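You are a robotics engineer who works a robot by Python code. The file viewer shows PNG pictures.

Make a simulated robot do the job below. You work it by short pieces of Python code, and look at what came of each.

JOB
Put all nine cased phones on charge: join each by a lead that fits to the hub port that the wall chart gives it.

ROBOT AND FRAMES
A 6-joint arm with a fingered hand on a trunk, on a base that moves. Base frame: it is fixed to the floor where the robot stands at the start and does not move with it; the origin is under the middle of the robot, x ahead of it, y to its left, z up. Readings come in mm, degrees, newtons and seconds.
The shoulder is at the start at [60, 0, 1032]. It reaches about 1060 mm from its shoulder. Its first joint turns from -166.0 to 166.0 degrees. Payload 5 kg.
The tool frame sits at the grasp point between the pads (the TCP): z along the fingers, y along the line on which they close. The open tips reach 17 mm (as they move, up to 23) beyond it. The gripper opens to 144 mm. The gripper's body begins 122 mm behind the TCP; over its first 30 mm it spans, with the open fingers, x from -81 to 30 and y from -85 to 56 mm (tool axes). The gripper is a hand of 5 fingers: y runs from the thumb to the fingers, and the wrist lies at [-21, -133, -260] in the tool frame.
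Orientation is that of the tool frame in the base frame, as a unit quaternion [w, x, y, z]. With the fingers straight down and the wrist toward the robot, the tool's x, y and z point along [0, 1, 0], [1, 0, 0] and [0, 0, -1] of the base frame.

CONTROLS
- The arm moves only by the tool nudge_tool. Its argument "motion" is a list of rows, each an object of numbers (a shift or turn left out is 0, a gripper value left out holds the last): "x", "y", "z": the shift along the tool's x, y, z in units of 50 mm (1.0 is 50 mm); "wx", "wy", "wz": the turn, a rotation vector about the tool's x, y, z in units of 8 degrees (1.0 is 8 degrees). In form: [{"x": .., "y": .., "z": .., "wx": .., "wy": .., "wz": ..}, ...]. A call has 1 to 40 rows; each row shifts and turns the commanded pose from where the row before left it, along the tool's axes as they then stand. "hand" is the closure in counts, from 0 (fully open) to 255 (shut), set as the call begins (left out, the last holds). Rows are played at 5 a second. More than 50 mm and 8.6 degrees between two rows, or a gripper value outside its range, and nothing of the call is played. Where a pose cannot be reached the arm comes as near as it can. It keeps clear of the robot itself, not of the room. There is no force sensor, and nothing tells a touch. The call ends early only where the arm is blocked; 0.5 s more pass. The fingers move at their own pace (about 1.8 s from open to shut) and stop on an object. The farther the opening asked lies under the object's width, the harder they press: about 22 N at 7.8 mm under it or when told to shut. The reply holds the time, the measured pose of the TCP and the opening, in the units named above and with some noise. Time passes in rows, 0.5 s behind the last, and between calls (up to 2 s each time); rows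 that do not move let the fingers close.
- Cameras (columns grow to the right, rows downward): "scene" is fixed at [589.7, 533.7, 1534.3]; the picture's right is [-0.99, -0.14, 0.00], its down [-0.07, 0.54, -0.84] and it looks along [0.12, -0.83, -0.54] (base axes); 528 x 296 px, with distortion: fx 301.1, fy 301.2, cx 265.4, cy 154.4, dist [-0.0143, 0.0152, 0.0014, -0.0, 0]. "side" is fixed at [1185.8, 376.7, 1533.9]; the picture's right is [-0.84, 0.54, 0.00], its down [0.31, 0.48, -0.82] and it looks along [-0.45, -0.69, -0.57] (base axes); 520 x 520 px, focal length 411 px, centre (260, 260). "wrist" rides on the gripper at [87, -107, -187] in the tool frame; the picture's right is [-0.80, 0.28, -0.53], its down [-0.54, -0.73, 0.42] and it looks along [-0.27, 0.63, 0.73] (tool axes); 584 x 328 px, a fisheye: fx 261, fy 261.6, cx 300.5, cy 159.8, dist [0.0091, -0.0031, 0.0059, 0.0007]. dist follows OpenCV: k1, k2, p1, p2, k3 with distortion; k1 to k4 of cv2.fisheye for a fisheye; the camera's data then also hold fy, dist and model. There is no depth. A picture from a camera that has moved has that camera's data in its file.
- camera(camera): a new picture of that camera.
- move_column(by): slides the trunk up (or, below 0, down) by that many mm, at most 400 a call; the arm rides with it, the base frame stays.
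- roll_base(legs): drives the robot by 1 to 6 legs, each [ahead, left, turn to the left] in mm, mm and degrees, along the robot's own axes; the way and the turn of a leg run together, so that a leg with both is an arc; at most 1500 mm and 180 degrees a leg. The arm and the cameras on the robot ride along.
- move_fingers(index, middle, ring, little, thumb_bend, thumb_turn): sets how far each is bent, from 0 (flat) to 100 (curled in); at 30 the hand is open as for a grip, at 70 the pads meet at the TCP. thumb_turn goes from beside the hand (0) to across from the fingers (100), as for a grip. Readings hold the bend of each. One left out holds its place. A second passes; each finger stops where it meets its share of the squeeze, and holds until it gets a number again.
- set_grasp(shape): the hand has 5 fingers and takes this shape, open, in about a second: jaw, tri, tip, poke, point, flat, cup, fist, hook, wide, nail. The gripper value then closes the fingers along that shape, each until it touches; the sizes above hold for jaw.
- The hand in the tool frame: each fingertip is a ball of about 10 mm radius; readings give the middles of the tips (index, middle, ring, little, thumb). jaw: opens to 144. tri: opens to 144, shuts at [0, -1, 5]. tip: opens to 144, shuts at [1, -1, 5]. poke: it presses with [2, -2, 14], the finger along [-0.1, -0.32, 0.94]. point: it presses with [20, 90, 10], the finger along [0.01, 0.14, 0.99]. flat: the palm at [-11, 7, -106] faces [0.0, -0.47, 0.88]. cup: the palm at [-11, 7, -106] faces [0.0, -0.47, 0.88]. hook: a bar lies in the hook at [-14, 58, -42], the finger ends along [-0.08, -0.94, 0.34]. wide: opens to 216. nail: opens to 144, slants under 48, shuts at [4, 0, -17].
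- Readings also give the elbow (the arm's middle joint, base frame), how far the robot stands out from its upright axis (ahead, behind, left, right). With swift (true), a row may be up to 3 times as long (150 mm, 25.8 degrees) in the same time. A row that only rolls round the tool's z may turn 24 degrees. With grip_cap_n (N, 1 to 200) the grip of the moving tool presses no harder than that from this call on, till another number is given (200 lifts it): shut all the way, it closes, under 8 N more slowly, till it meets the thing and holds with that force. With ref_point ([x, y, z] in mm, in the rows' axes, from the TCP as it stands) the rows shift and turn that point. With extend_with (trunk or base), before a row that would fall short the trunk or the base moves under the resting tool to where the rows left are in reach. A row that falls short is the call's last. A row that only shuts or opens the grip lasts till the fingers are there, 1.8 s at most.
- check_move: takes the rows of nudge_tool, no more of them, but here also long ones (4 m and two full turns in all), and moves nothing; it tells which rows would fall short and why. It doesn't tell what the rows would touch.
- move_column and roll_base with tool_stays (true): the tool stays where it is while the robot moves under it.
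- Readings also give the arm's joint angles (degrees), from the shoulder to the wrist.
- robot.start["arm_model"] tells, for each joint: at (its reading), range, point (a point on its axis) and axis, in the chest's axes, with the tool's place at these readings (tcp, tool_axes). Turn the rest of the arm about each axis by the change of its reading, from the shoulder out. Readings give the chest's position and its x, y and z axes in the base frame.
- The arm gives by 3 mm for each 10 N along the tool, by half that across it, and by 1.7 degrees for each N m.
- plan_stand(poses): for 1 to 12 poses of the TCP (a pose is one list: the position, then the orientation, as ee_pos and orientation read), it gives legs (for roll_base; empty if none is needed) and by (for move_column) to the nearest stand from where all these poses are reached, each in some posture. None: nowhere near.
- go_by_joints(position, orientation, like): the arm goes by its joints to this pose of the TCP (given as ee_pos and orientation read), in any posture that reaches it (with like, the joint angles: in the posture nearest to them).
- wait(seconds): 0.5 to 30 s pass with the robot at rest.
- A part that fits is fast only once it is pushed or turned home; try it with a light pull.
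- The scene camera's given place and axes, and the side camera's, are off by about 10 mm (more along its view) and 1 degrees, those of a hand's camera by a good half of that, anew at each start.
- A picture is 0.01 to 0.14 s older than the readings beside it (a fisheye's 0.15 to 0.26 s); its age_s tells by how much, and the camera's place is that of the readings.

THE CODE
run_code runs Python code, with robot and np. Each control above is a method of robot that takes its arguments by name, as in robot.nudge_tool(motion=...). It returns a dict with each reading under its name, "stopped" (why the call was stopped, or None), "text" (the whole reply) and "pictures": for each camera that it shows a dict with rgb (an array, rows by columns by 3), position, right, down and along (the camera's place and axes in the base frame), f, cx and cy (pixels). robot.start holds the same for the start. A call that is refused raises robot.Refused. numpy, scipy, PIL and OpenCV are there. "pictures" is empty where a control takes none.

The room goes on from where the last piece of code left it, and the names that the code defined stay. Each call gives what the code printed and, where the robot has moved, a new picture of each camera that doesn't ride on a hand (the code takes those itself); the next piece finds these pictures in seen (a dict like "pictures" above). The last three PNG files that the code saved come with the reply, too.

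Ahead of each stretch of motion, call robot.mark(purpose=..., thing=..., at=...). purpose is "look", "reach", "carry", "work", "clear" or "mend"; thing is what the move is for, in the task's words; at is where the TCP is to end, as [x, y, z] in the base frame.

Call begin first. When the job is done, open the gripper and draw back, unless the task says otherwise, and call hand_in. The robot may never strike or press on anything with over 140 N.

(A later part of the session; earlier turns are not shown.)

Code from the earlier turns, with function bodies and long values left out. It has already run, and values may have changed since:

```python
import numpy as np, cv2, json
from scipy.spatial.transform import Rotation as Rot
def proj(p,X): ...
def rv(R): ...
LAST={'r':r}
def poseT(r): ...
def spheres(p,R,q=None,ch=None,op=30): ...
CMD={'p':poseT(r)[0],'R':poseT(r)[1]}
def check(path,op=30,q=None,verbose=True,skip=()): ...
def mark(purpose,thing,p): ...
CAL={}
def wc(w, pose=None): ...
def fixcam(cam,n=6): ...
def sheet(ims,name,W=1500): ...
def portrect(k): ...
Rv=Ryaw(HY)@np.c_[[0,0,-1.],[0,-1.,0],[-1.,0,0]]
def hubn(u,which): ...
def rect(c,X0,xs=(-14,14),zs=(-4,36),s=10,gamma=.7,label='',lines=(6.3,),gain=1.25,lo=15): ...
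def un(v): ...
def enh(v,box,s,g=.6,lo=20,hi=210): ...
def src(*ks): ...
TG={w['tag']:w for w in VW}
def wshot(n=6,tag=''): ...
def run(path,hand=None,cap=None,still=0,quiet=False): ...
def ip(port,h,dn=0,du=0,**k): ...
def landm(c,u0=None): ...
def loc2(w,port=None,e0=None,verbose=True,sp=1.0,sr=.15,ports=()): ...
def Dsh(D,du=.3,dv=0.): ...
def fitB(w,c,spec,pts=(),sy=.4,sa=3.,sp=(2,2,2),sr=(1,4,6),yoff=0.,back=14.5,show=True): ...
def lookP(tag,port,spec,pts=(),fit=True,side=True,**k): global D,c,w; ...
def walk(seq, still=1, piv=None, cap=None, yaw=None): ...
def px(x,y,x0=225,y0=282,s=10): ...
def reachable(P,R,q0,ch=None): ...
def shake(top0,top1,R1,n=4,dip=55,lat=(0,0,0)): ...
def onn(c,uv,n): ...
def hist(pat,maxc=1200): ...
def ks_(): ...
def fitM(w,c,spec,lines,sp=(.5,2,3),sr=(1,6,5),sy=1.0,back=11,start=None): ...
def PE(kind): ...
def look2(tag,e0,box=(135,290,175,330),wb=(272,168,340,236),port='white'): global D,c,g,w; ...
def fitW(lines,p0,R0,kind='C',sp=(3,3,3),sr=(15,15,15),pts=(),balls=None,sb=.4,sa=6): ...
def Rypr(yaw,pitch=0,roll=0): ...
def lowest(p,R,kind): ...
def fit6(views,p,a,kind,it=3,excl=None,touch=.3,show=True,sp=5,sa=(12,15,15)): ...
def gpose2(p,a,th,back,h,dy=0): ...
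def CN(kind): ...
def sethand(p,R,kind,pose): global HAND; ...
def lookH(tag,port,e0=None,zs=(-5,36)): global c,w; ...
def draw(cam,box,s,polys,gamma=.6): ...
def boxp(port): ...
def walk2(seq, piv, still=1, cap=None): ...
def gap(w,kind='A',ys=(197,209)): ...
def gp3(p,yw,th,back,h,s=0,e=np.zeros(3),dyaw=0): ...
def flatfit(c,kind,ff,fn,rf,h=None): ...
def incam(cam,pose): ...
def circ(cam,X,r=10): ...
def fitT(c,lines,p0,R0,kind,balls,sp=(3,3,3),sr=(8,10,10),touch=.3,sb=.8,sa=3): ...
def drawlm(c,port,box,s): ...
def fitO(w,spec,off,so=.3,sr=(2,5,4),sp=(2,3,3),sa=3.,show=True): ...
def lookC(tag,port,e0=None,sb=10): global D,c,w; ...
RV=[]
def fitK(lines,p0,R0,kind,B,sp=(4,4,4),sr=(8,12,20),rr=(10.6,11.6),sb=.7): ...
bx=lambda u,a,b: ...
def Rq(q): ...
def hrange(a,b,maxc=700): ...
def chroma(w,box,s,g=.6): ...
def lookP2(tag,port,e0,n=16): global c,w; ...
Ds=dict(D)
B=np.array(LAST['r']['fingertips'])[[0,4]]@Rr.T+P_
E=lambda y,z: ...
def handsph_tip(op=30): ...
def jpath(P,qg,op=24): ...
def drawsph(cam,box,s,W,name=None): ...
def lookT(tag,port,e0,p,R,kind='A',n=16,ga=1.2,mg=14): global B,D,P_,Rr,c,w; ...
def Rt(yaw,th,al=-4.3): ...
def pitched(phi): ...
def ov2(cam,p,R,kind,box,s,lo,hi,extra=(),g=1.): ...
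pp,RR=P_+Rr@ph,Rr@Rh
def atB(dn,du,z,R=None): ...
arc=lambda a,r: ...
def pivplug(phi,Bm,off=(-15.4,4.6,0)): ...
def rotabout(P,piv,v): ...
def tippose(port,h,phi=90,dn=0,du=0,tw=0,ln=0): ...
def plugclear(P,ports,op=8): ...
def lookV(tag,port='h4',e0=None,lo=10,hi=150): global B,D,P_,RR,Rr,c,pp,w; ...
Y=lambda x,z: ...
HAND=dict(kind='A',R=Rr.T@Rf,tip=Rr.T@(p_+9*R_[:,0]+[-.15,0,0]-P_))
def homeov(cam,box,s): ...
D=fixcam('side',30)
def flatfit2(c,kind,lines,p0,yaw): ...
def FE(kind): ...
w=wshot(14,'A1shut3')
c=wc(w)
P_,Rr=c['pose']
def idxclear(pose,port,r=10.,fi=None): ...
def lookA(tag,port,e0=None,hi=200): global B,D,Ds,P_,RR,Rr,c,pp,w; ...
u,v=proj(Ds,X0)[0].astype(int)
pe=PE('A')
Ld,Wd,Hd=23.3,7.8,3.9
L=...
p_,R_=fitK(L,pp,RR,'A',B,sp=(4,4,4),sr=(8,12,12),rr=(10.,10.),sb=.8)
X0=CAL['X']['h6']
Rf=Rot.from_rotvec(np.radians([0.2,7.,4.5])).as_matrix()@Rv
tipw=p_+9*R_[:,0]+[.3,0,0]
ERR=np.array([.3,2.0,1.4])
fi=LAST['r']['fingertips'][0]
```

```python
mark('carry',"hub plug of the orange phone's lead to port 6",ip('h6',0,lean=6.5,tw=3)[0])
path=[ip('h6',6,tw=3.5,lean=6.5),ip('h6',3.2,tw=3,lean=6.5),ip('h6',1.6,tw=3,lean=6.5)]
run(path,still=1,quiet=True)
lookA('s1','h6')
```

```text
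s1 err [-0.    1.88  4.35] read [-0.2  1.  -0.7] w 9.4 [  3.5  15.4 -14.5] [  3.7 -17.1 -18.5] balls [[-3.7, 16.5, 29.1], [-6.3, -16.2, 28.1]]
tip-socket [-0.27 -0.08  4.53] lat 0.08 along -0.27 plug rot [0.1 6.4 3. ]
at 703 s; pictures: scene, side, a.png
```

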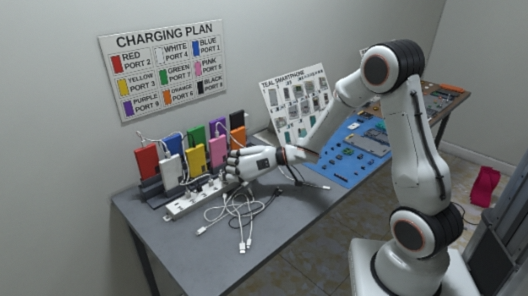

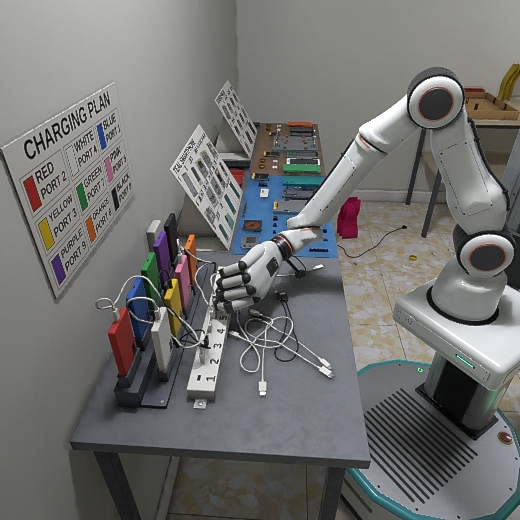

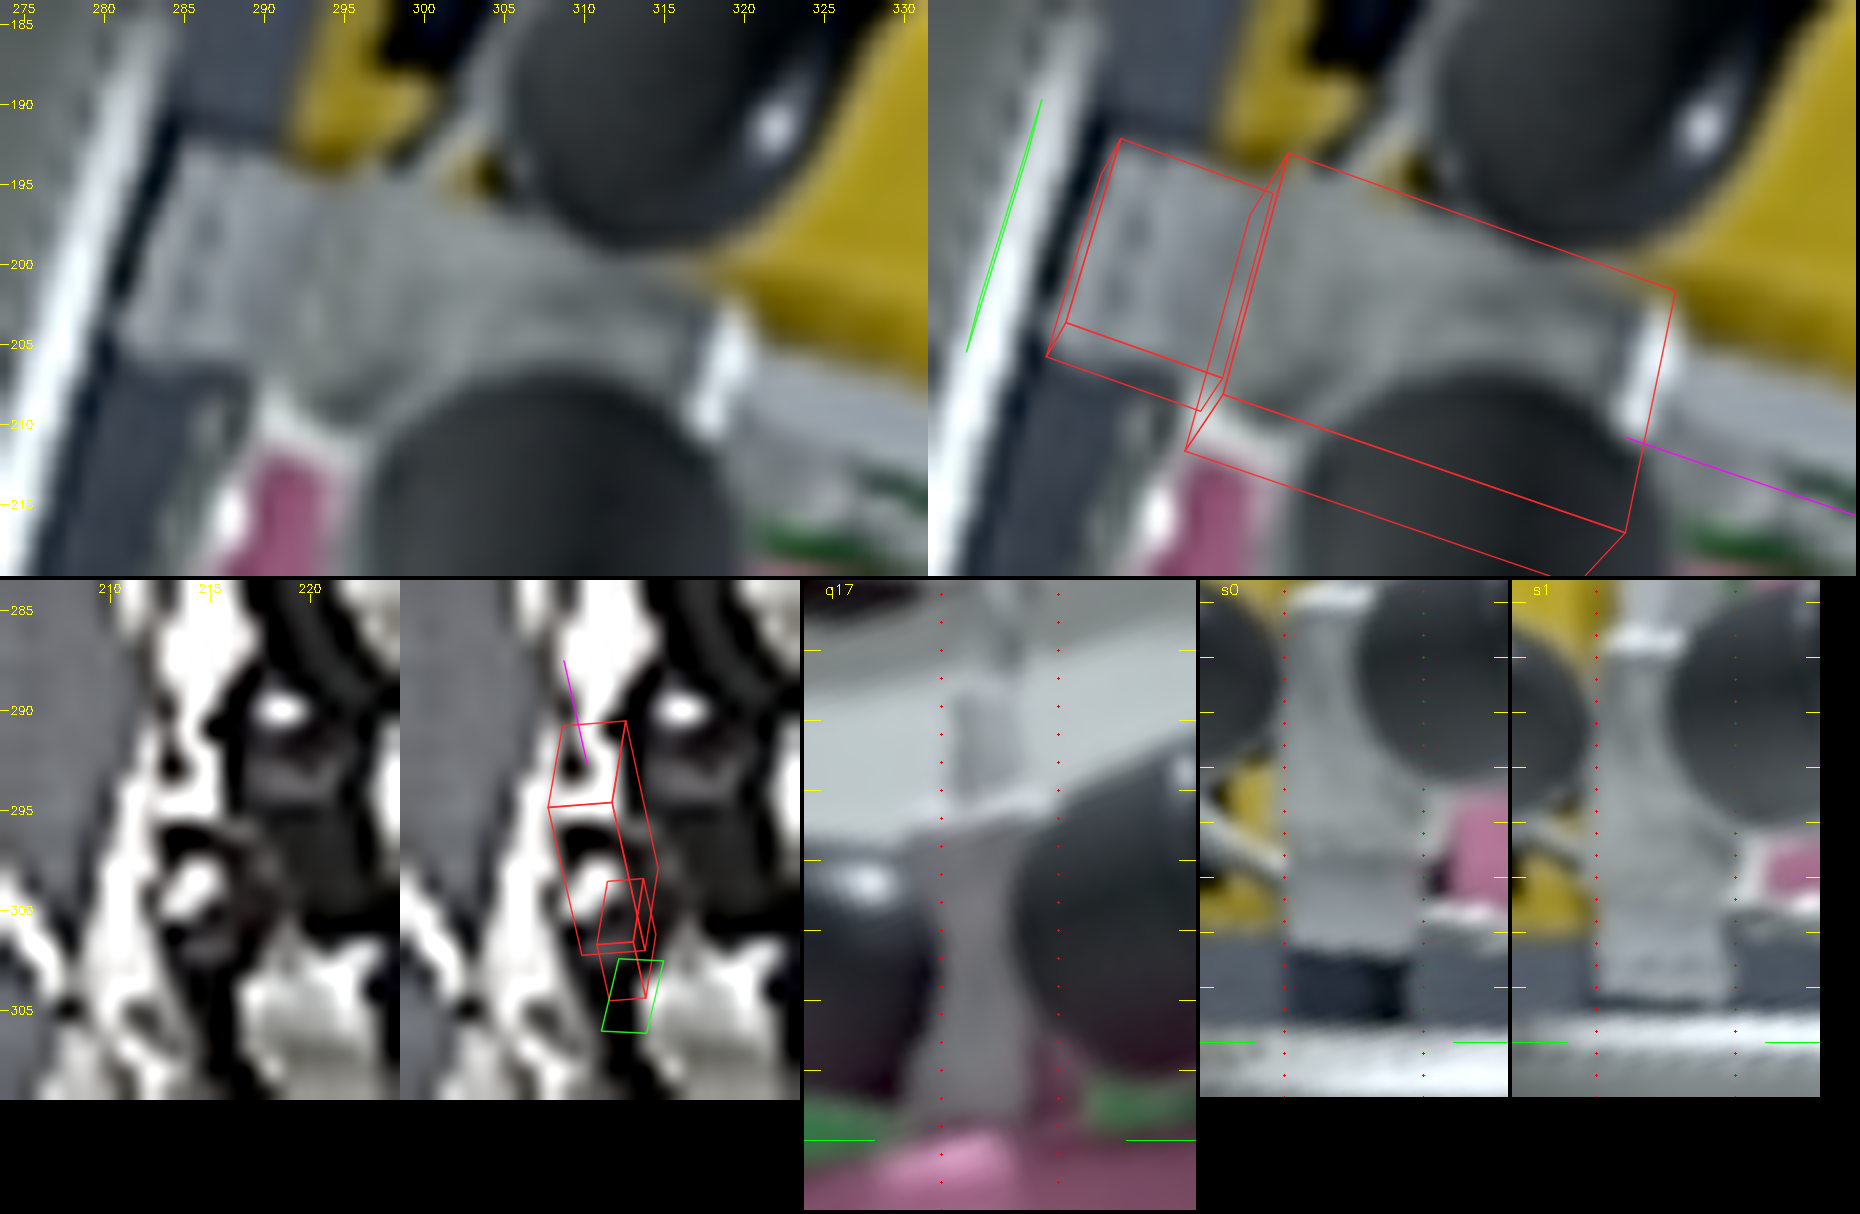

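```python
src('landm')
for e0 in([.3,2,1.4],[0,1.5,0],[0,2,3]):
    c2=loc2(w,'h6',e0=np.array(e0),verbose=True)
im=enh(c,(200,40,400,328),5,g=.8,lo=10,hi=230).copy()
for cc,col in((c,(255,0,0)),):
    for k,(a,b,m,sk) in landm(cc,'h6').items():
        P=proj(cc,np.linspace(a,b,30)); 
        for x,y in P: cv2.circle(im,(int((x-200+.5)*5),int((y-40+.5)*5)),1,col,-1)
sheet([im],'a.png',1500)
```

```text
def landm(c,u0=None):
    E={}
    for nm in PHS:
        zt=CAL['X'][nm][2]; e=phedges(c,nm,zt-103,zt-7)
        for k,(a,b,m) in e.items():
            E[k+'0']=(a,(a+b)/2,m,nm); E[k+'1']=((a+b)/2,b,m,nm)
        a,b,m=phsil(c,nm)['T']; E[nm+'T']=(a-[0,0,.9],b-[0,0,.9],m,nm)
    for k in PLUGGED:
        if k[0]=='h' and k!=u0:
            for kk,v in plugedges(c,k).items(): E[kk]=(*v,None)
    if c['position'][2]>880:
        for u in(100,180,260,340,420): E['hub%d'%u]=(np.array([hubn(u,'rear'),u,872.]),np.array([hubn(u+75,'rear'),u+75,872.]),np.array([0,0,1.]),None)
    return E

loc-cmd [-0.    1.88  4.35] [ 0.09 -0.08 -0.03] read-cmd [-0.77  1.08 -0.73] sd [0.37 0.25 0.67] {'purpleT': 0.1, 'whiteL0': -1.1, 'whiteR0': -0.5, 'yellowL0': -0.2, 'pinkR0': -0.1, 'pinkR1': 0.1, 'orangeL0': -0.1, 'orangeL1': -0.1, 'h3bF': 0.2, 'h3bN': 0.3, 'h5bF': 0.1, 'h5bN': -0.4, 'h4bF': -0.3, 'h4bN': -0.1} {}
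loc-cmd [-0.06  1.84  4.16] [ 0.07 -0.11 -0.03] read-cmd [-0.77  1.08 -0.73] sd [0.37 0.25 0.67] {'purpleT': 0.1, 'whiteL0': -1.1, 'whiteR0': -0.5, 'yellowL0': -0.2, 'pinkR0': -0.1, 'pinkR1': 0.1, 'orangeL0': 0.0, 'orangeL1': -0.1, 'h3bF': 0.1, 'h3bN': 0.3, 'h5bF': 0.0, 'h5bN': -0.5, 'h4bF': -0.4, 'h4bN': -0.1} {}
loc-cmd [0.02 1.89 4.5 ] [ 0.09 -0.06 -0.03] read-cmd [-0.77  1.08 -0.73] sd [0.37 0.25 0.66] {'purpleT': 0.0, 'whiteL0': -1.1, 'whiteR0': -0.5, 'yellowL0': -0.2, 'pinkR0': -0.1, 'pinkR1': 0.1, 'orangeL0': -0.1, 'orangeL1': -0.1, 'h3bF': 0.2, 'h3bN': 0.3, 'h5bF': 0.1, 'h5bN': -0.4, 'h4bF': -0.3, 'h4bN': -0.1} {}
at 703 s; pictures: a.png
```

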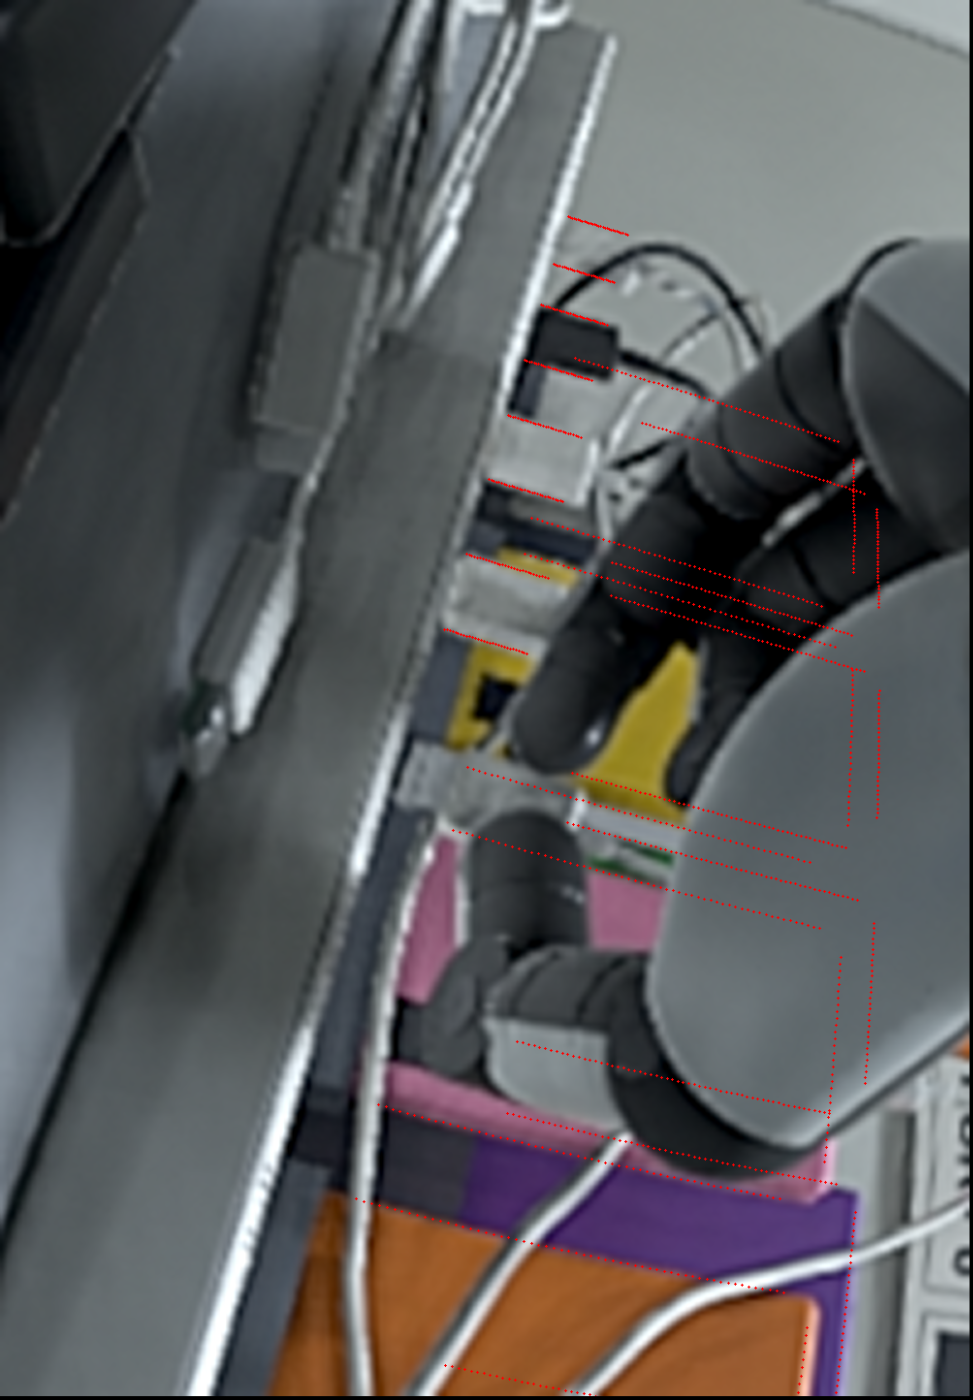

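```python
mark('work',"hub plug of the orange phone's lead into port 6",ip('h6',-9,lean=6.5,tw=3)[0])
run([ip('h6',.5,tw=2,lean=6.5,dn=.2),ip('h6',-.6,tw=1,lean=6.5,dn=.3),ip('h6',-1.6,tw=0,lean=6.5,dn=.2),ip('h6',-2.4,tw=1,lean=6.5,dn=0)],still=1,quiet=True)
def hubz(c,port):
    # height of the hub's rear top edge as seen, relative to the model: gives the z error
    X0=CAL['X'][port]; out=[]
    for du in(-30,-18,18,26):
        u_=X0[1]+du; P=np.array([[hubn(u_,'rear'),u_,872+z] for z in np.arange(-5,6,.1)]); uv=proj(c,P).astype(np.float32)
        g=cv2.remap(c['avg'].astype(np.float32).mean(2),uv[None,:,0],uv[None,:,1],cv2.INTER_CUBIC)[0]; d=np.diff(g); out.append(round(float(-5+.1*(np.argmin(d)+.5)),1))
    return out
print('s1',hubz(c,'h6'))
lookA('s2','h6',[0,1.9,2]); print(hubz(c,'h6'))
```

```text
s1 [2.0, 2.2, 2.2, 1.9]
s2 err [0.04 1.69 3.42] read [ 0.1  1.1 -0.5] w 10.1 [  3.6  15.  -15.7] [  2.8 -16.6 -17.8] balls [[-4.3, 16.0, 24.5], [-5.8, -15.6, 23.8]]
tip-socket [-0.26 -0.3  -0.38] lat -0.14 along -0.37 plug rot [0.  6.5 1. ]
[-1.0, 1.9, 1.9, 2.7]
at 704 s; pictures: scene, side, a.png
```

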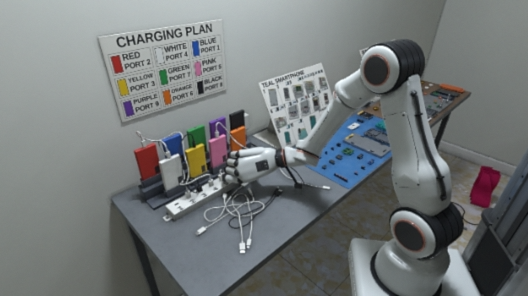

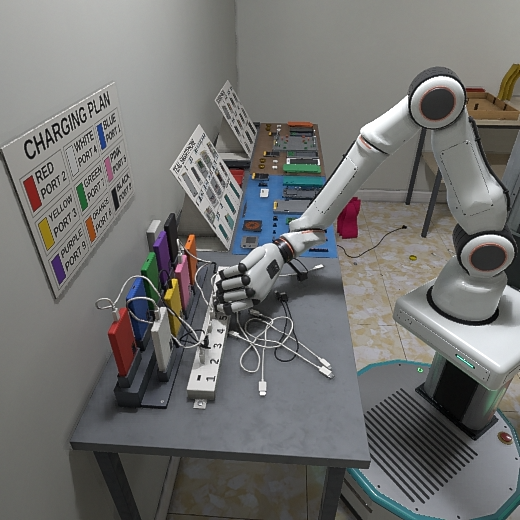

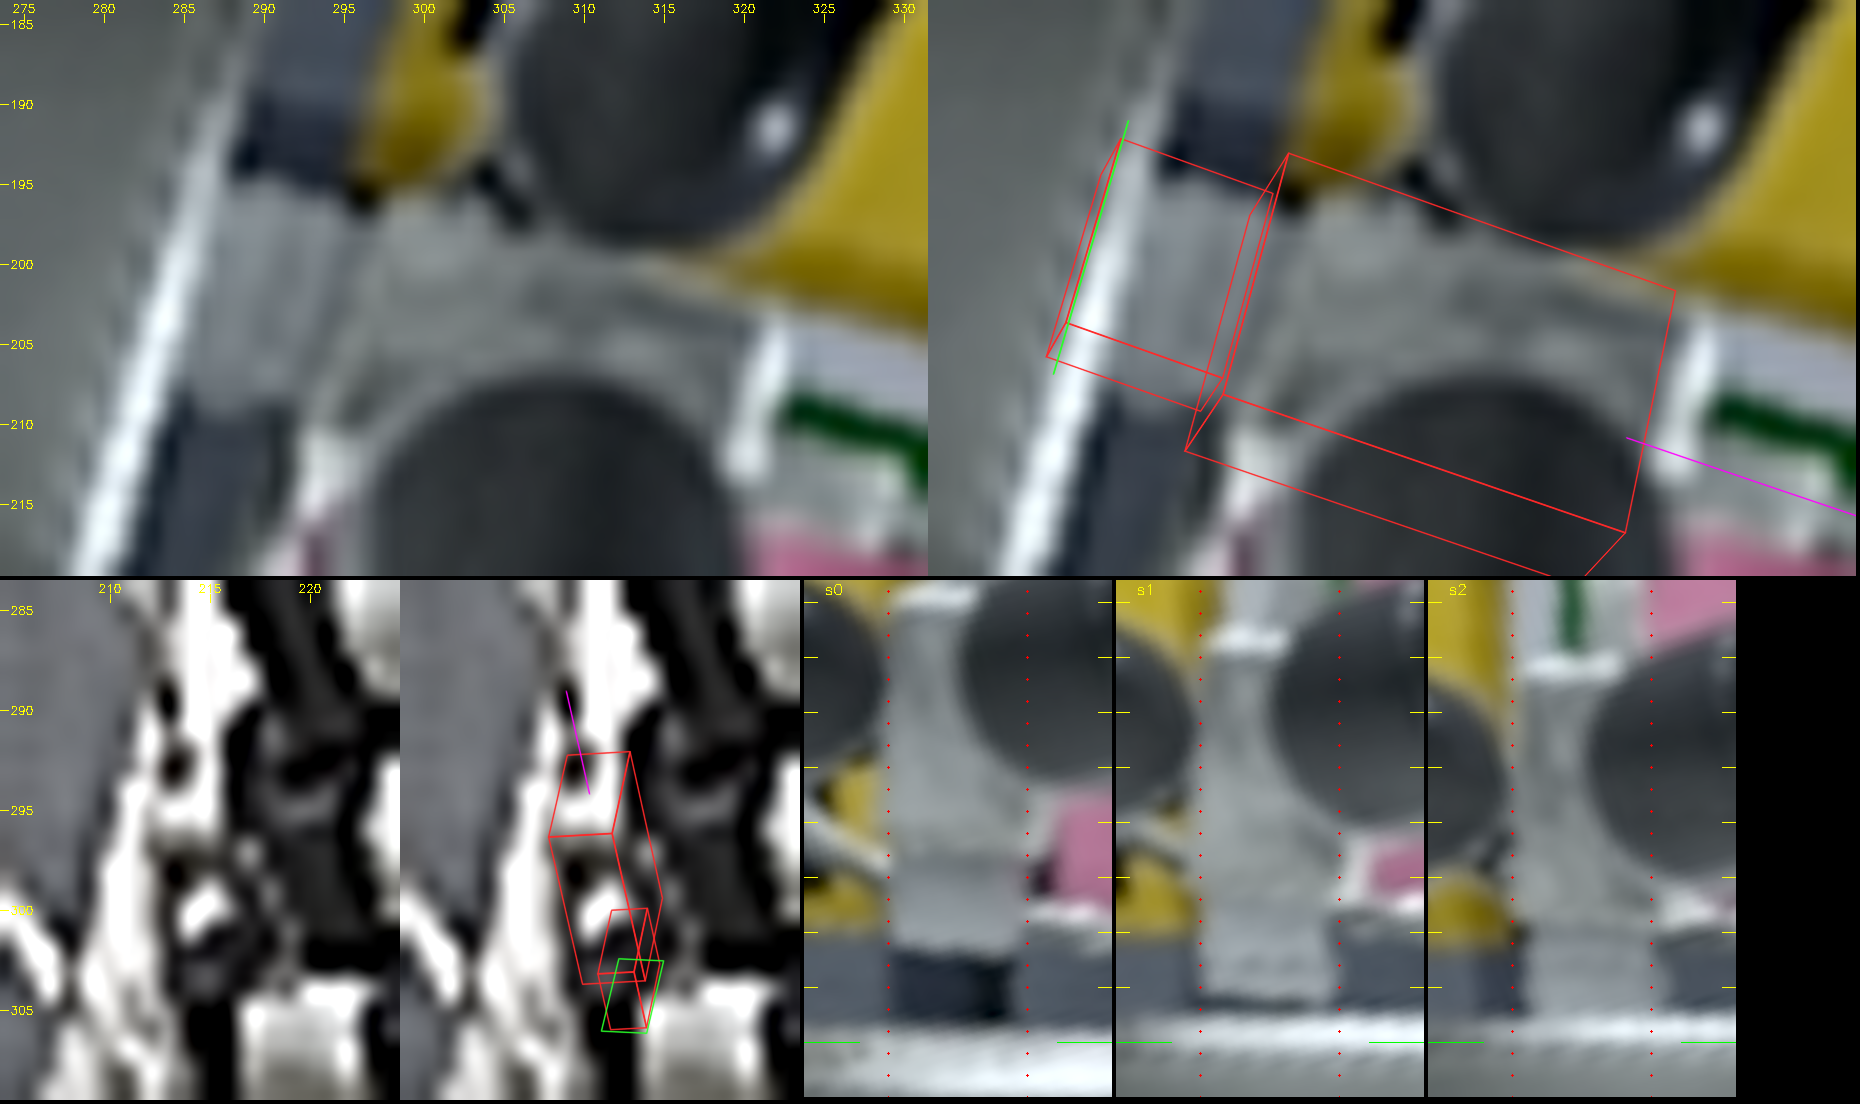

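```python
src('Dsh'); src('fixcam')
D2=fixcam('side',60); X0=CAL['X']['h6']
box=(202,284,228,320)
def ovp(cam,box,s,lo,hi,g=1,ports=('h6','h5')):
    im=enh(cam,box,s,g=g,lo=lo,hi=hi).copy(); T=lambda P:np.round(((proj(cam,P)-box[:2]+.5)*s-.5)*16).astype(np.int32)
    for k in ports: cv2.polylines(im,[T(portrect(k))],True,(40,255,40),1,cv2.LINE_AA,4)
    return im
sheet([enh(D2,box,24,g=.8,lo=5,hi=255),enh(D2,box,24,g=.8,lo=5,hi=120),ovp(D2,box,24,5,120,.8)],'a.png',1900)
```

```text
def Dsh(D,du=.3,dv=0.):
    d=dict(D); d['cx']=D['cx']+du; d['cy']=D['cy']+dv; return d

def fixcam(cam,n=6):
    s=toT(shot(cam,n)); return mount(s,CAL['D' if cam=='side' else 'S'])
at 704 s; pictures: a.png
```

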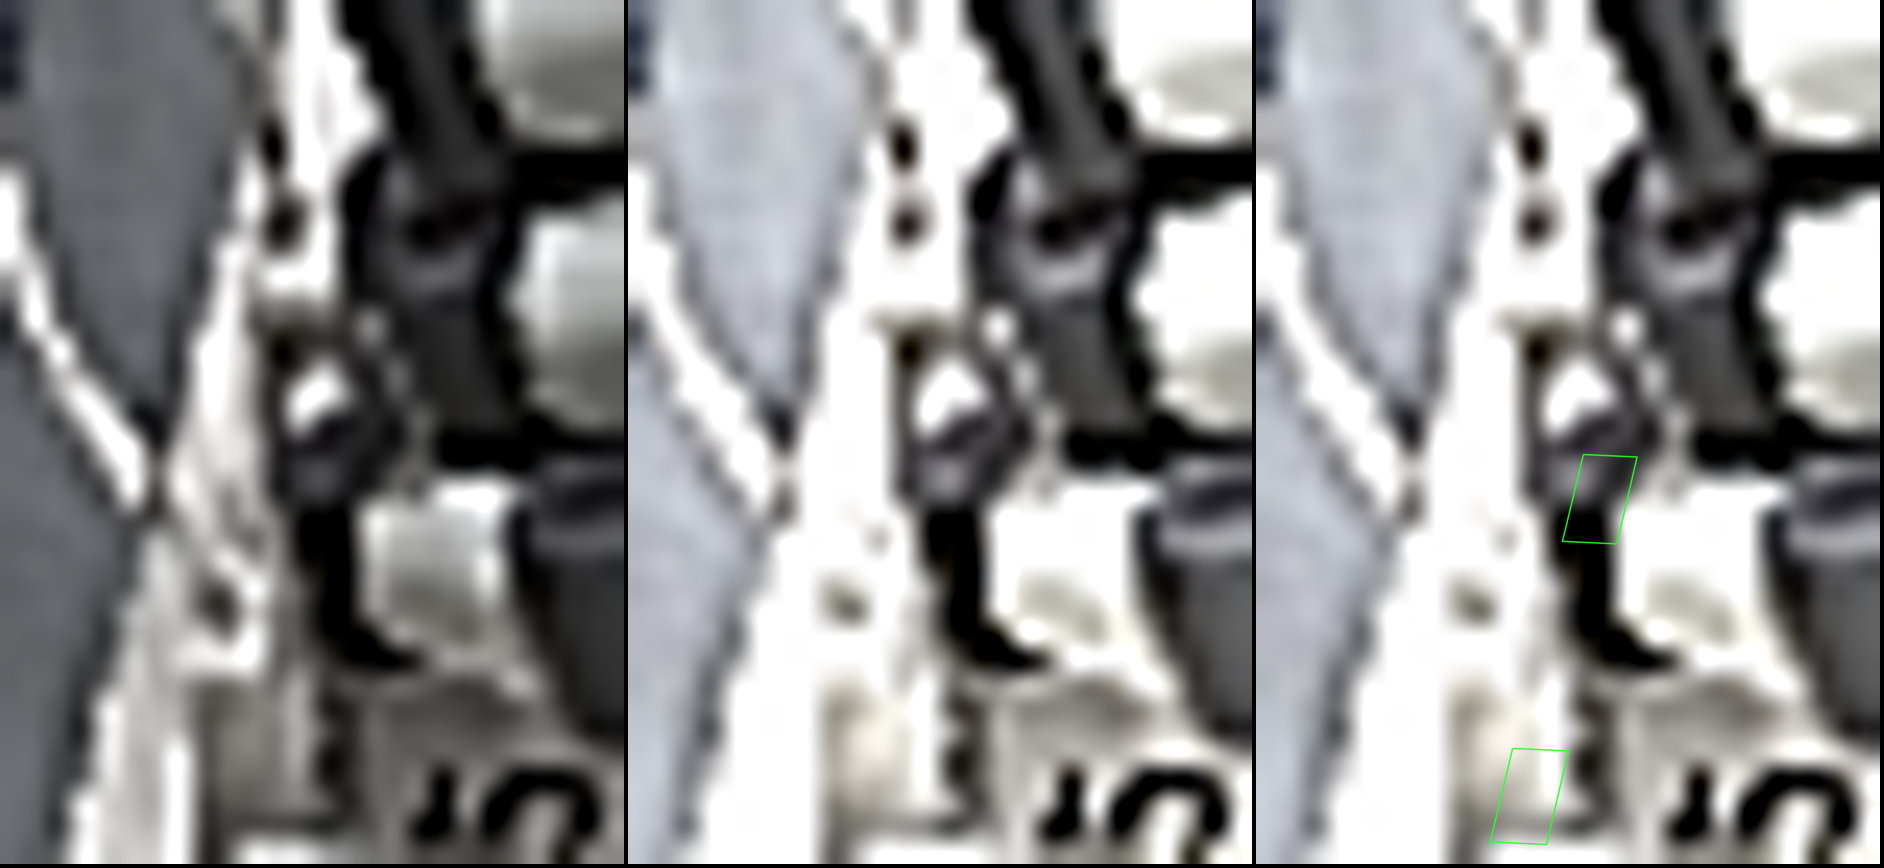

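```python
for t in TG:
    if t.startswith(('h5','h4','h3','s','r')):
        r=TG[t]['r']; f=np.array(r['fingertips']); print(t,r['gripper_width'],round(np.linalg.norm(f[0]-f[4]),2),end=' | ')
print()
def fixz(c,w,port):
    dz=np.median(hubz(c,port)); P,R=c['pose']; c2=wc(w,(P-[0,0,dz],R)); c2['err']=c['err']-[0,0,dz]; return c2
c1=fixz(loc2(TG['s1'],'h6',e0=np.array([0,1.9,2]),verbose=False),TG['s1'],'h6'); c2=fixz(c,w,'h6'); print(c1['err'],c2['err'],hubz(c1,'h6'),hubz(c2,'h6'))
sheet([rect(cc,CAL['X']['h6'],zs=(-4,40),xs=(-14,12),s=24,gain=2.2,lo=40,gamma=.9,label=t) for cc,t in((c1,'s1'),(c2,'s2'))],'a.png',1900)
for z in(32.3,):
    print(proj(Dsh(D2),CAL['X']['h6']+[[0,0,z],[4,0,z],[0,4,z],[0,0,z+4]]),proj(Dsh(D2),CAL['X']['h5']+[[0,0,23.3]]))
a=D2['avg'].mean(2)
np.set_printoptions(linewidth=200); print(np.arange(208,219)); print(a[290:298,208:219].round(0)); print(a[306:314,206:217].round(0))
```

```text
sv0 31.6 55.08 | sv1 31.6 55.08 | sv2 31.6 55.08 | spread 56.0 63.64 | s0 9.4 32.75 | s1 9.4 32.75 | s2 10.1 31.68 | s2b 5.8 30.13 | s3 5.8 28.42 | s4 5.8 28.42 | s5 5.8 28.84 | s6 5.8 29.13 | s6b 5.8 29.13 | s7 28.2 49.26 | redhover 3.3 26.86 | redlow 4.0 26.42 | r0 4.0 26.42 | r1 3.9 26.42 | r2 3.1 26.33 | r3 3.6 26.01 | rside 2.3 26.97 | r4 1.9 26.97 | r5 2.4 26.77 | r6 2.1 27.49 | r7 2.6 26.23 | r8 2.1 26.46 | r9 2.1 26.6 | r9b 2.1 26.6 | r9c 2.1 26.6 | r9d 0.1 15.17 | reddone 27.0 48.38 | h3hover 7.6 31.01 | h3low 6.8 29.98 | h3a 6.7 29.51 | h3b 5.3 29.91 | h3c 3.4 28.73 | h3d 3.8 29.93 | h3e 3.3 29.18 | h3f 3.8 29.36 | h3deep 27.9 48.51 | h3push 10.7 30.15 | h3push2 10.6 29.74 | h3pull 9.8 31.09 | h3done 28.3 49.45 | h4hover 10.3 30.5 | h4a 10.4 30.5 | h4a2 10.4 30.5 | h4b 9.3 31.62 | h4c 9.4 30.29 | h4d 9.4 30.29 | h4e 9.3 30.91 | h4f 9.4 30.7 | h4g 9.7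 32.97 | h4h 9.6 32.97 | h4i 23.4 45.27 | h4j 10.2 31.36 | h4k 9.5 30.74 | h4l 9.4 29.7 | h4pull 8.6 30.41 | h5hover 9.6 30.28 | h5a 9.6 30.28 | h5b 9.9 30.33 | h5c 8.6 30.33 | h5d 7.1 28.66 | h5e 9.9 32.7 | h5f 9.8 31.64 | h5g 10.6 32.23 | h5h 10.5 30.92 | h5i 10.4 30.92 | h5j 10.6 31.82 | h5k 11.1 31.01 | h5l 11.2 31.01 | h5m 11.3 31.01 | h5n 11.1 31.35 | h5o 11.5 31.09 | h5pull 10.7 32.42 | 
[0.01 1.88 2.27] [0.04 1.69 1.52] [-0.1, 0.1, 0.2, -0.3] [-2.9, -0.0, -0.0, 0.8]
[[215.33 294.15]
 [213.7  294.08]
 [215.09 295.2 ]
 [215.23 292.87]] [[212.56 309.29]]
[208 209 210 211 212 213 214 215 216 217 218]
[[ 90.  89.  86.  85. 127.  68. 220. 212. 147.  55.  44.]
 [ 88.  90.  85.  85. 180. 106. 196. 193.  69.  35.  64.]
 [ 90.  89.  87. 103. 194.  94. 109. 164.  41.  35.  54.]
 [ 93.  90.  86. 112. 153.  72. 102. 221.  55.  37.  38.]
 [ 94.  87.  87. 183. 174. 116. 153. 216.  54.  41.  46.]
 [ 93.  84.  83. 187. 157. 223. 225. 208.  57.  39.  47.]
 [ 86.  79. 104. 202. 132. 136. 129. 130.  56.  40.  37.]
 [ 84.  76. 134. 206. 104.  86.  73.  75.  57.  85.  34.]]
[[ 87.  82. 138. 131. 158. 140. 103. 105.  35.  23.  36.]
 [ 85.  91. 166. 154. 138. 186. 145. 117.  46.  28.  29.]
 [ 81.  99. 164. 159. 108. 115. 203. 126.  73.  30.  29.]
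 [ 79. 140. 160. 158. 106.  94. 163. 107.  69.  24.  27.]
 [ 73. 140. 153. 168. 172. 136. 228. 110.  72.  32.  23.]
 [ 87. 164. 155. 183. 194. 200. 231. 103.  86.  52.  28.]
 [114. 169. 157. 149. 121. 117. 132. 102. 118.  58.  57.]
 [182. 172. 166. 148.  98.  98. 111. 113. 124.  51.  42.]]
at 704 s; pictures: a.png
```

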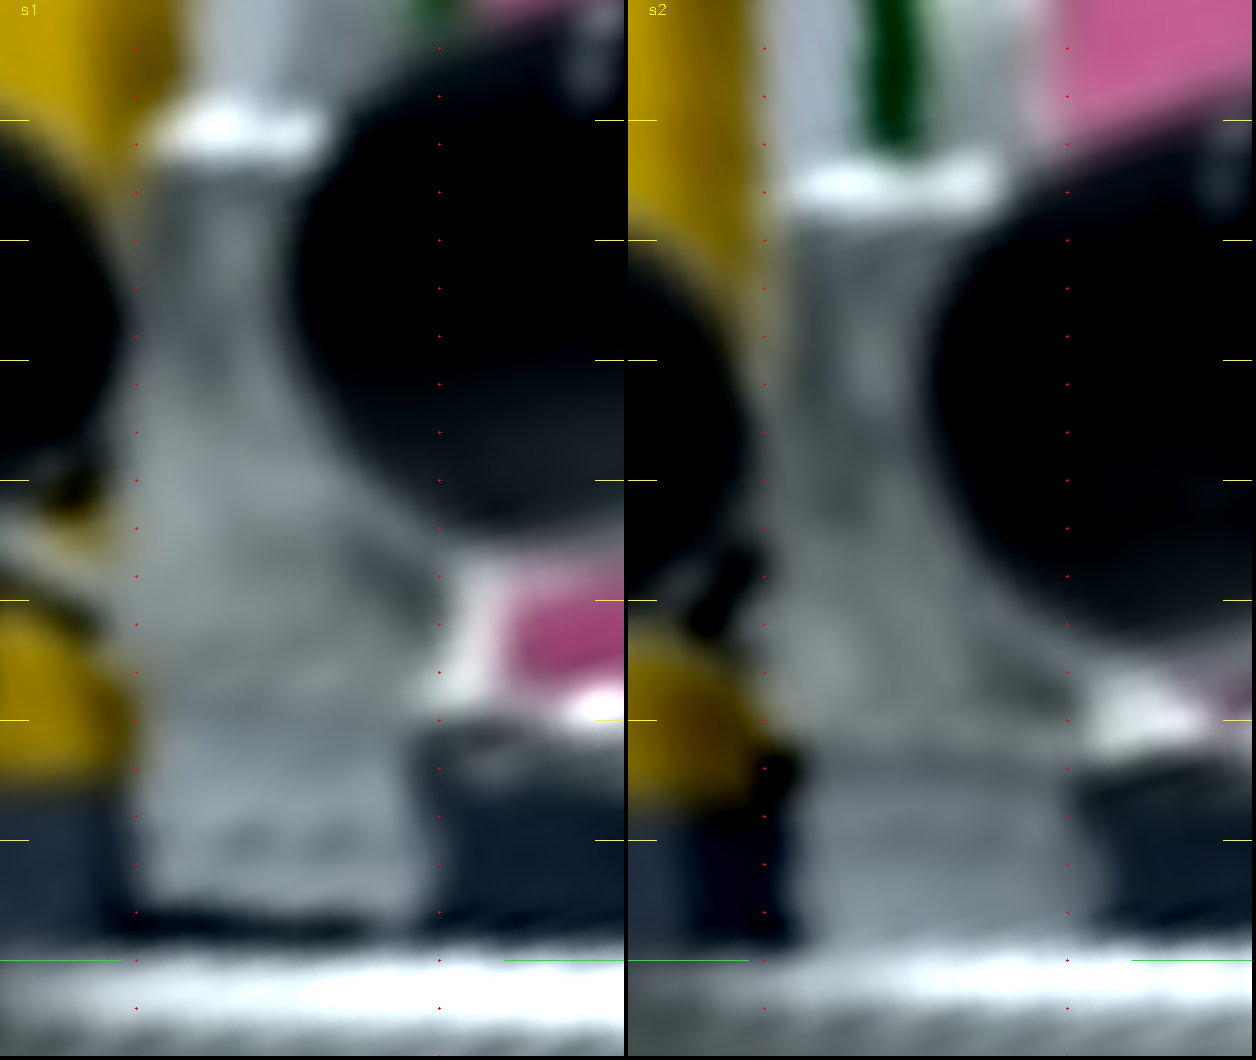

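```python
def ovm(cam,box,s,items,lo=5,hi=255,g=.9):
    im=enh(cam,box,s,g=g,lo=lo,hi=hi).copy(); T=lambda P:np.round(((proj(cam,P)-box[:2]+.5)*s-.5)*16).astype(np.int32)
    for f,col in items: cv2.polylines(im,[T(f)],True,col,1,cv2.LINE_AA,4)
    return im
rear=lambda k,z=23.3:CAL['X'][k]+np.array([[-3.9,-7.8,z],[3.9,-7.8,z],[3.9,7.8,z],[-3.9,7.8,z]])
it=[(portrect(k),(40,255,40)) for k in('h1','h2','h3','h4','h5','h6')]+[(rear(k),(255,40,40)) for k in('h2','h3','h4','h5')]+[(rear('h6',32),(255,0,255))]
sheet([ovm(Dsh(D2),(196,286,224,340),20,it),ovm(Dsh(D2),(190,334,218,388),20,it),ovm(Dsh(D2),(196,286,224,340),20,[])],'a.png',1900)
```

```text
at 704 s; pictures: a.png
```

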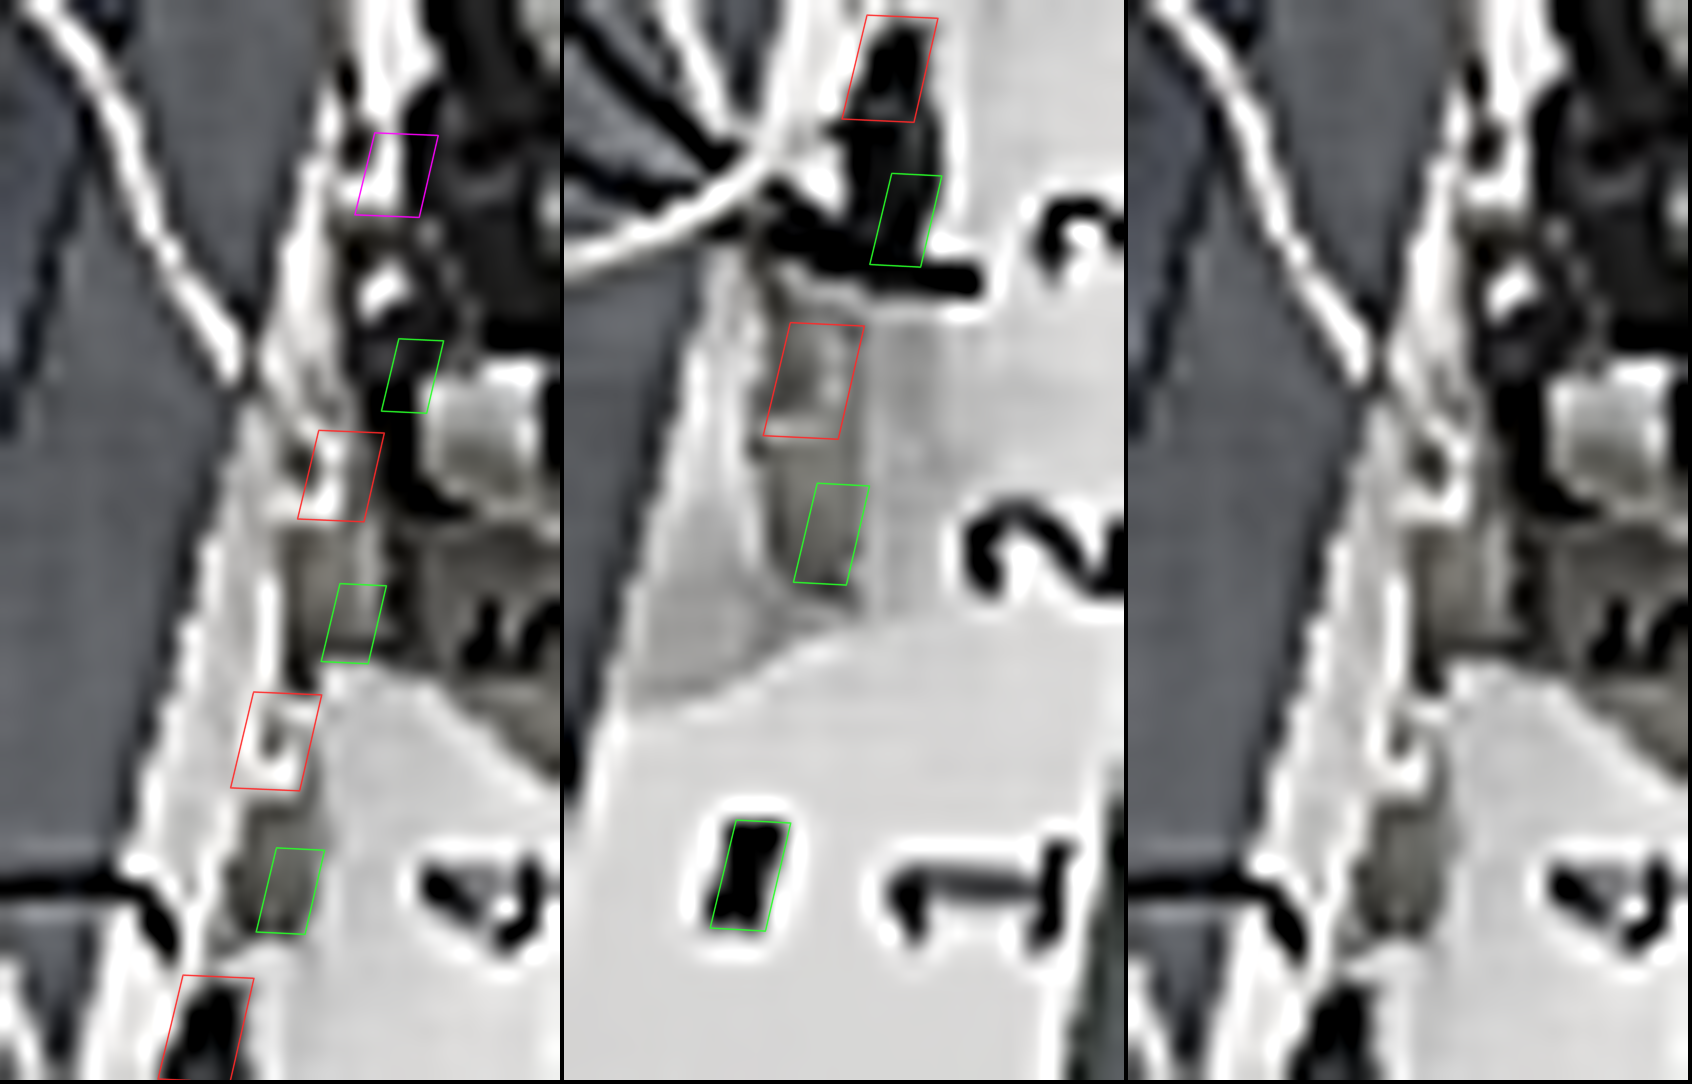

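```python
c0=loc2(TG['s0'],'h6',e0=np.array([.3,2,1.5]),verbose=False); print(hubz(c0,'h6'))
ims=[rect(cc,CAL['X'][k],zs=(-4,36),xs=(-14,14),s=13,gain=1.8,lo=20,gamma=.9,label=t+k,lines=(8.2,)) for k in('h5','h4') for cc,t in((c0,'s0'),(c1,'s1'),(c2,'s2'))]
sheet(ims,'a.png',1100)
```

```text
[-0.3, -0.0, -1.0, -0.1]
at 704 s; pictures: a.png
```

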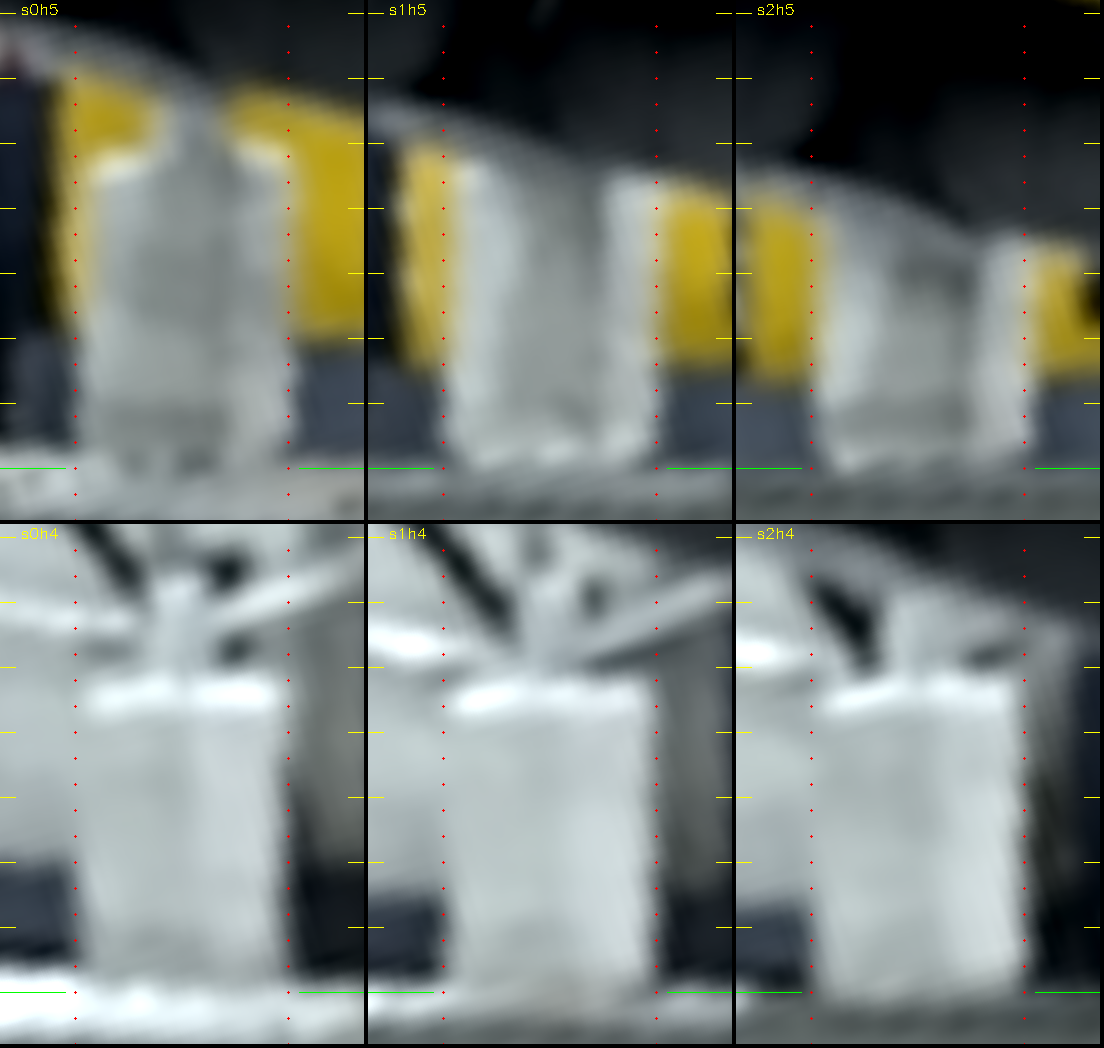

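```python
piv=CAL['X']['h6']-c2['err']
walk([(1.0,0,0,0,.5),(.8,0,0,-.3,1.4),(-.2,-2,0,-.4,1.5),(-1.2,1,0,-.5,1.5),(-2.0,4,0,-.6,1.5),(-2.6,2,0,-.7,1.5)],piv=piv,still=1,cap=10)
def lookA2(tag,port,e0,hi=200,side=True):
    global w,c,D,P_,Rr,B,pp,RR,Ds
    w=wshot(20,tag); c=loc2(w,port,e0=np.array(e0,float),verbose=False); c=fixz(c,w,port); P_,Rr=c['pose']; f=np.array(LAST['r']['fingertips']); B=f[[0,4]]@Rr.T+P_; X0=CAL['X'][port]; D=fixcam('side',24); Ds=D; k=HAND['kind']
    print(tag,'err',c['err'].round(2),'hubz',hubz(c,port),'read',(poseT(LAST['r'])[0]-CMD['p']).round(1),'w',LAST['r']['gripper_width'],f[0],f[4],'balls',(B-X0).round(1).tolist(),'pitch',np.degrees(np.arcsin(-Rr[2,2])).round(1),'yaw',np.degrees(np.arctan2(-Rr[0,1],Rr[1,1])).round(1))
    u,v=proj(D,X0)[0].astype(int); RV.append(rect(c,X0,zs=(-4,40),xs=(-14,13),s=16,gain=1.9,lo=30,gamma=.85,label=tag))
    sheet(RV[-3:]+[ovm(D,(u-10,v-22,u+10,v+13),20,[(portrect(port),(40,255,40)),(rear(port,max(23.3,(B-X0)[:,2].mean()+9)),(255,0,255))])],'a.png',1900)
RV=[rect(cc,CAL['X']['h6'],zs=(-4,40),xs=(-14,13),s=16,gain=1.9,lo=30,gamma=.85,label=t) for cc,t in((c1,'s1'),(c2,'s2'))]
lookA2('s3','h6',[0,1.7,1.8])
```

```text
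s3 err [0.26 1.24 2.42] hubz [-1.8, -1.5, 1.7, 1.8] read [-0.4  0.1 -0.8] w 9.2 [  3.6  15.  -15.7] [  3.2 -15.8 -17.9] balls [[-5.3, 16.9, 20.9], [-6.0, -13.9, 20.0]] pitch 22.7 yaw 2.0
at 707 s; pictures: scene, side, a.png
```

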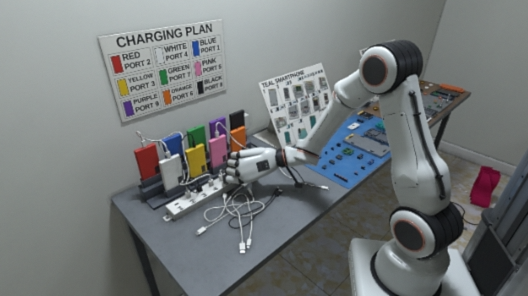

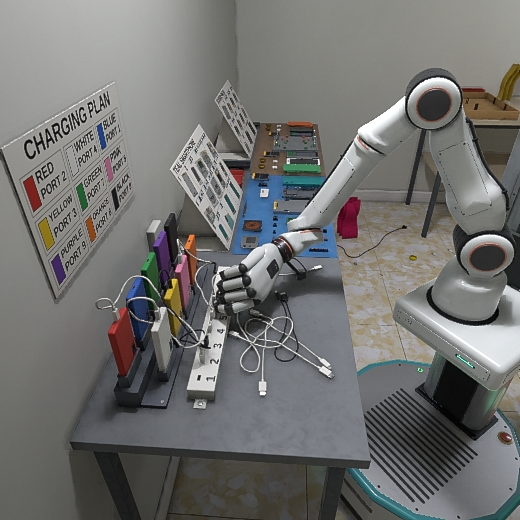

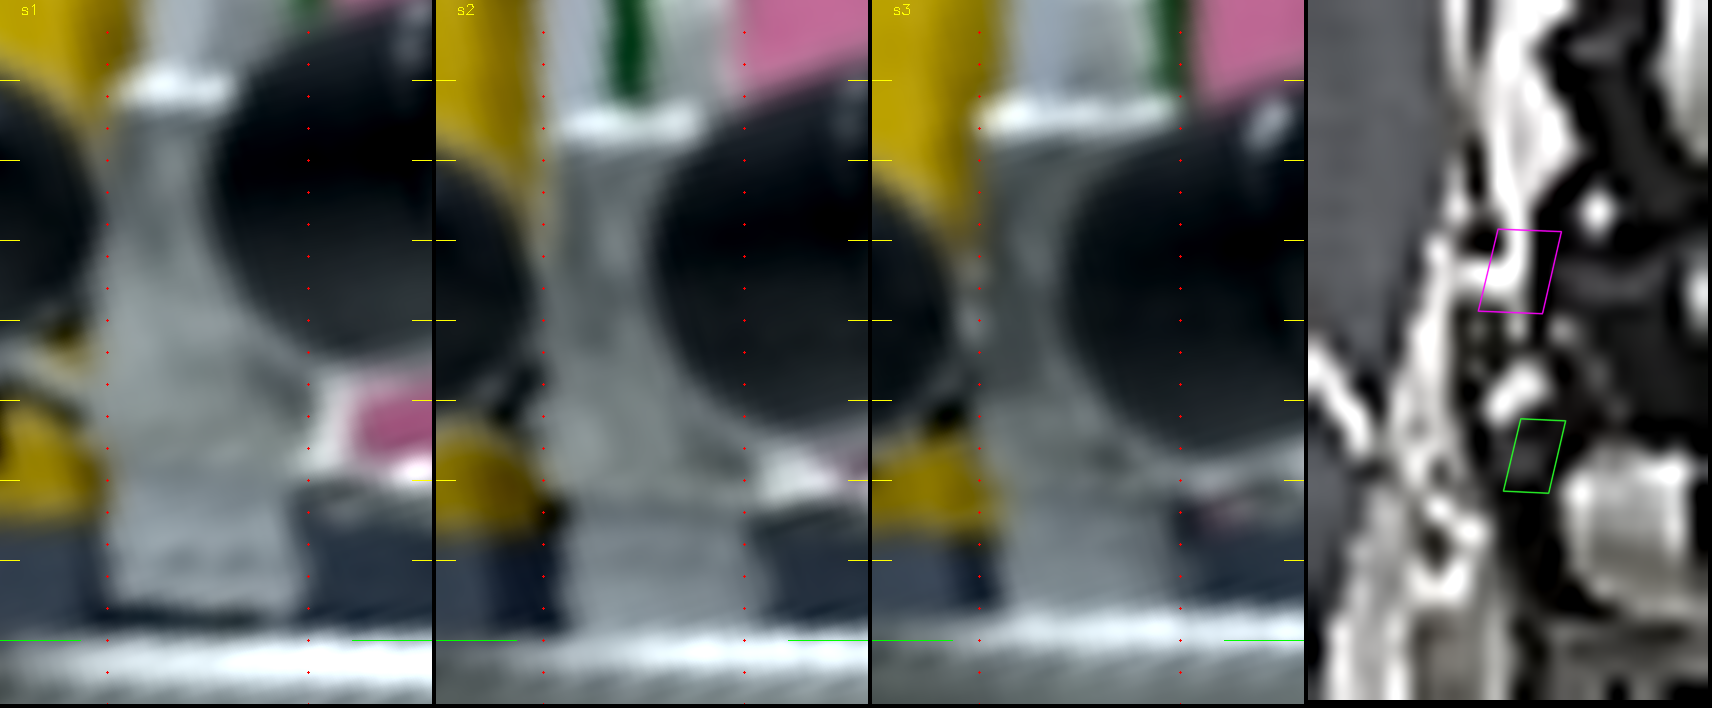

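```python
mark('mend',"hub plug of the orange phone's lead back over port 6",CMD['p']+[-3,0,1])
X0=CAL['X']['h6']; e=np.array([.26,1.24,1.4]); tipnow=X0+[2.7,.3,-.3]
Pc,Rc=CMD['p'].copy(),CMD['R'].copy()
def about(P,piv,v,d=(0,0,0)):
    Q=Rot.from_rotvec(np.radians(v)).as_matrix(); return (piv+d+Q@(P[0]-piv),Q@P[1])
path=[about((Pc,Rc),tipnow-e,[0,1,0],[0,0,1.8]),about((Pc,Rc),tipnow-e,[-.5,2.5,1],[-1.8,-.2,2.6]),about((Pc,Rc),tipnow-e,[-1,3.5,2],[-3,-.3,2.2])]
run(path,still=1,quiet=True)
lookA2('s4','h6',[.3,1.5,1.8])
```

```text
s4 err [1.2  0.85 2.6 ] hubz [0.1, 0.6, -0.1, -0.0] read [-0.1  0.6  0.5] w 9.1 [  4.4  15.3 -14.7] [  4.1 -16.  -17.9] balls [[-6.1, 16.7, 22.3], [-6.8, -14.7, 22.2]] pitch 26.1 yaw 3.8
at 708 s; pictures: scene, side, a.png
```

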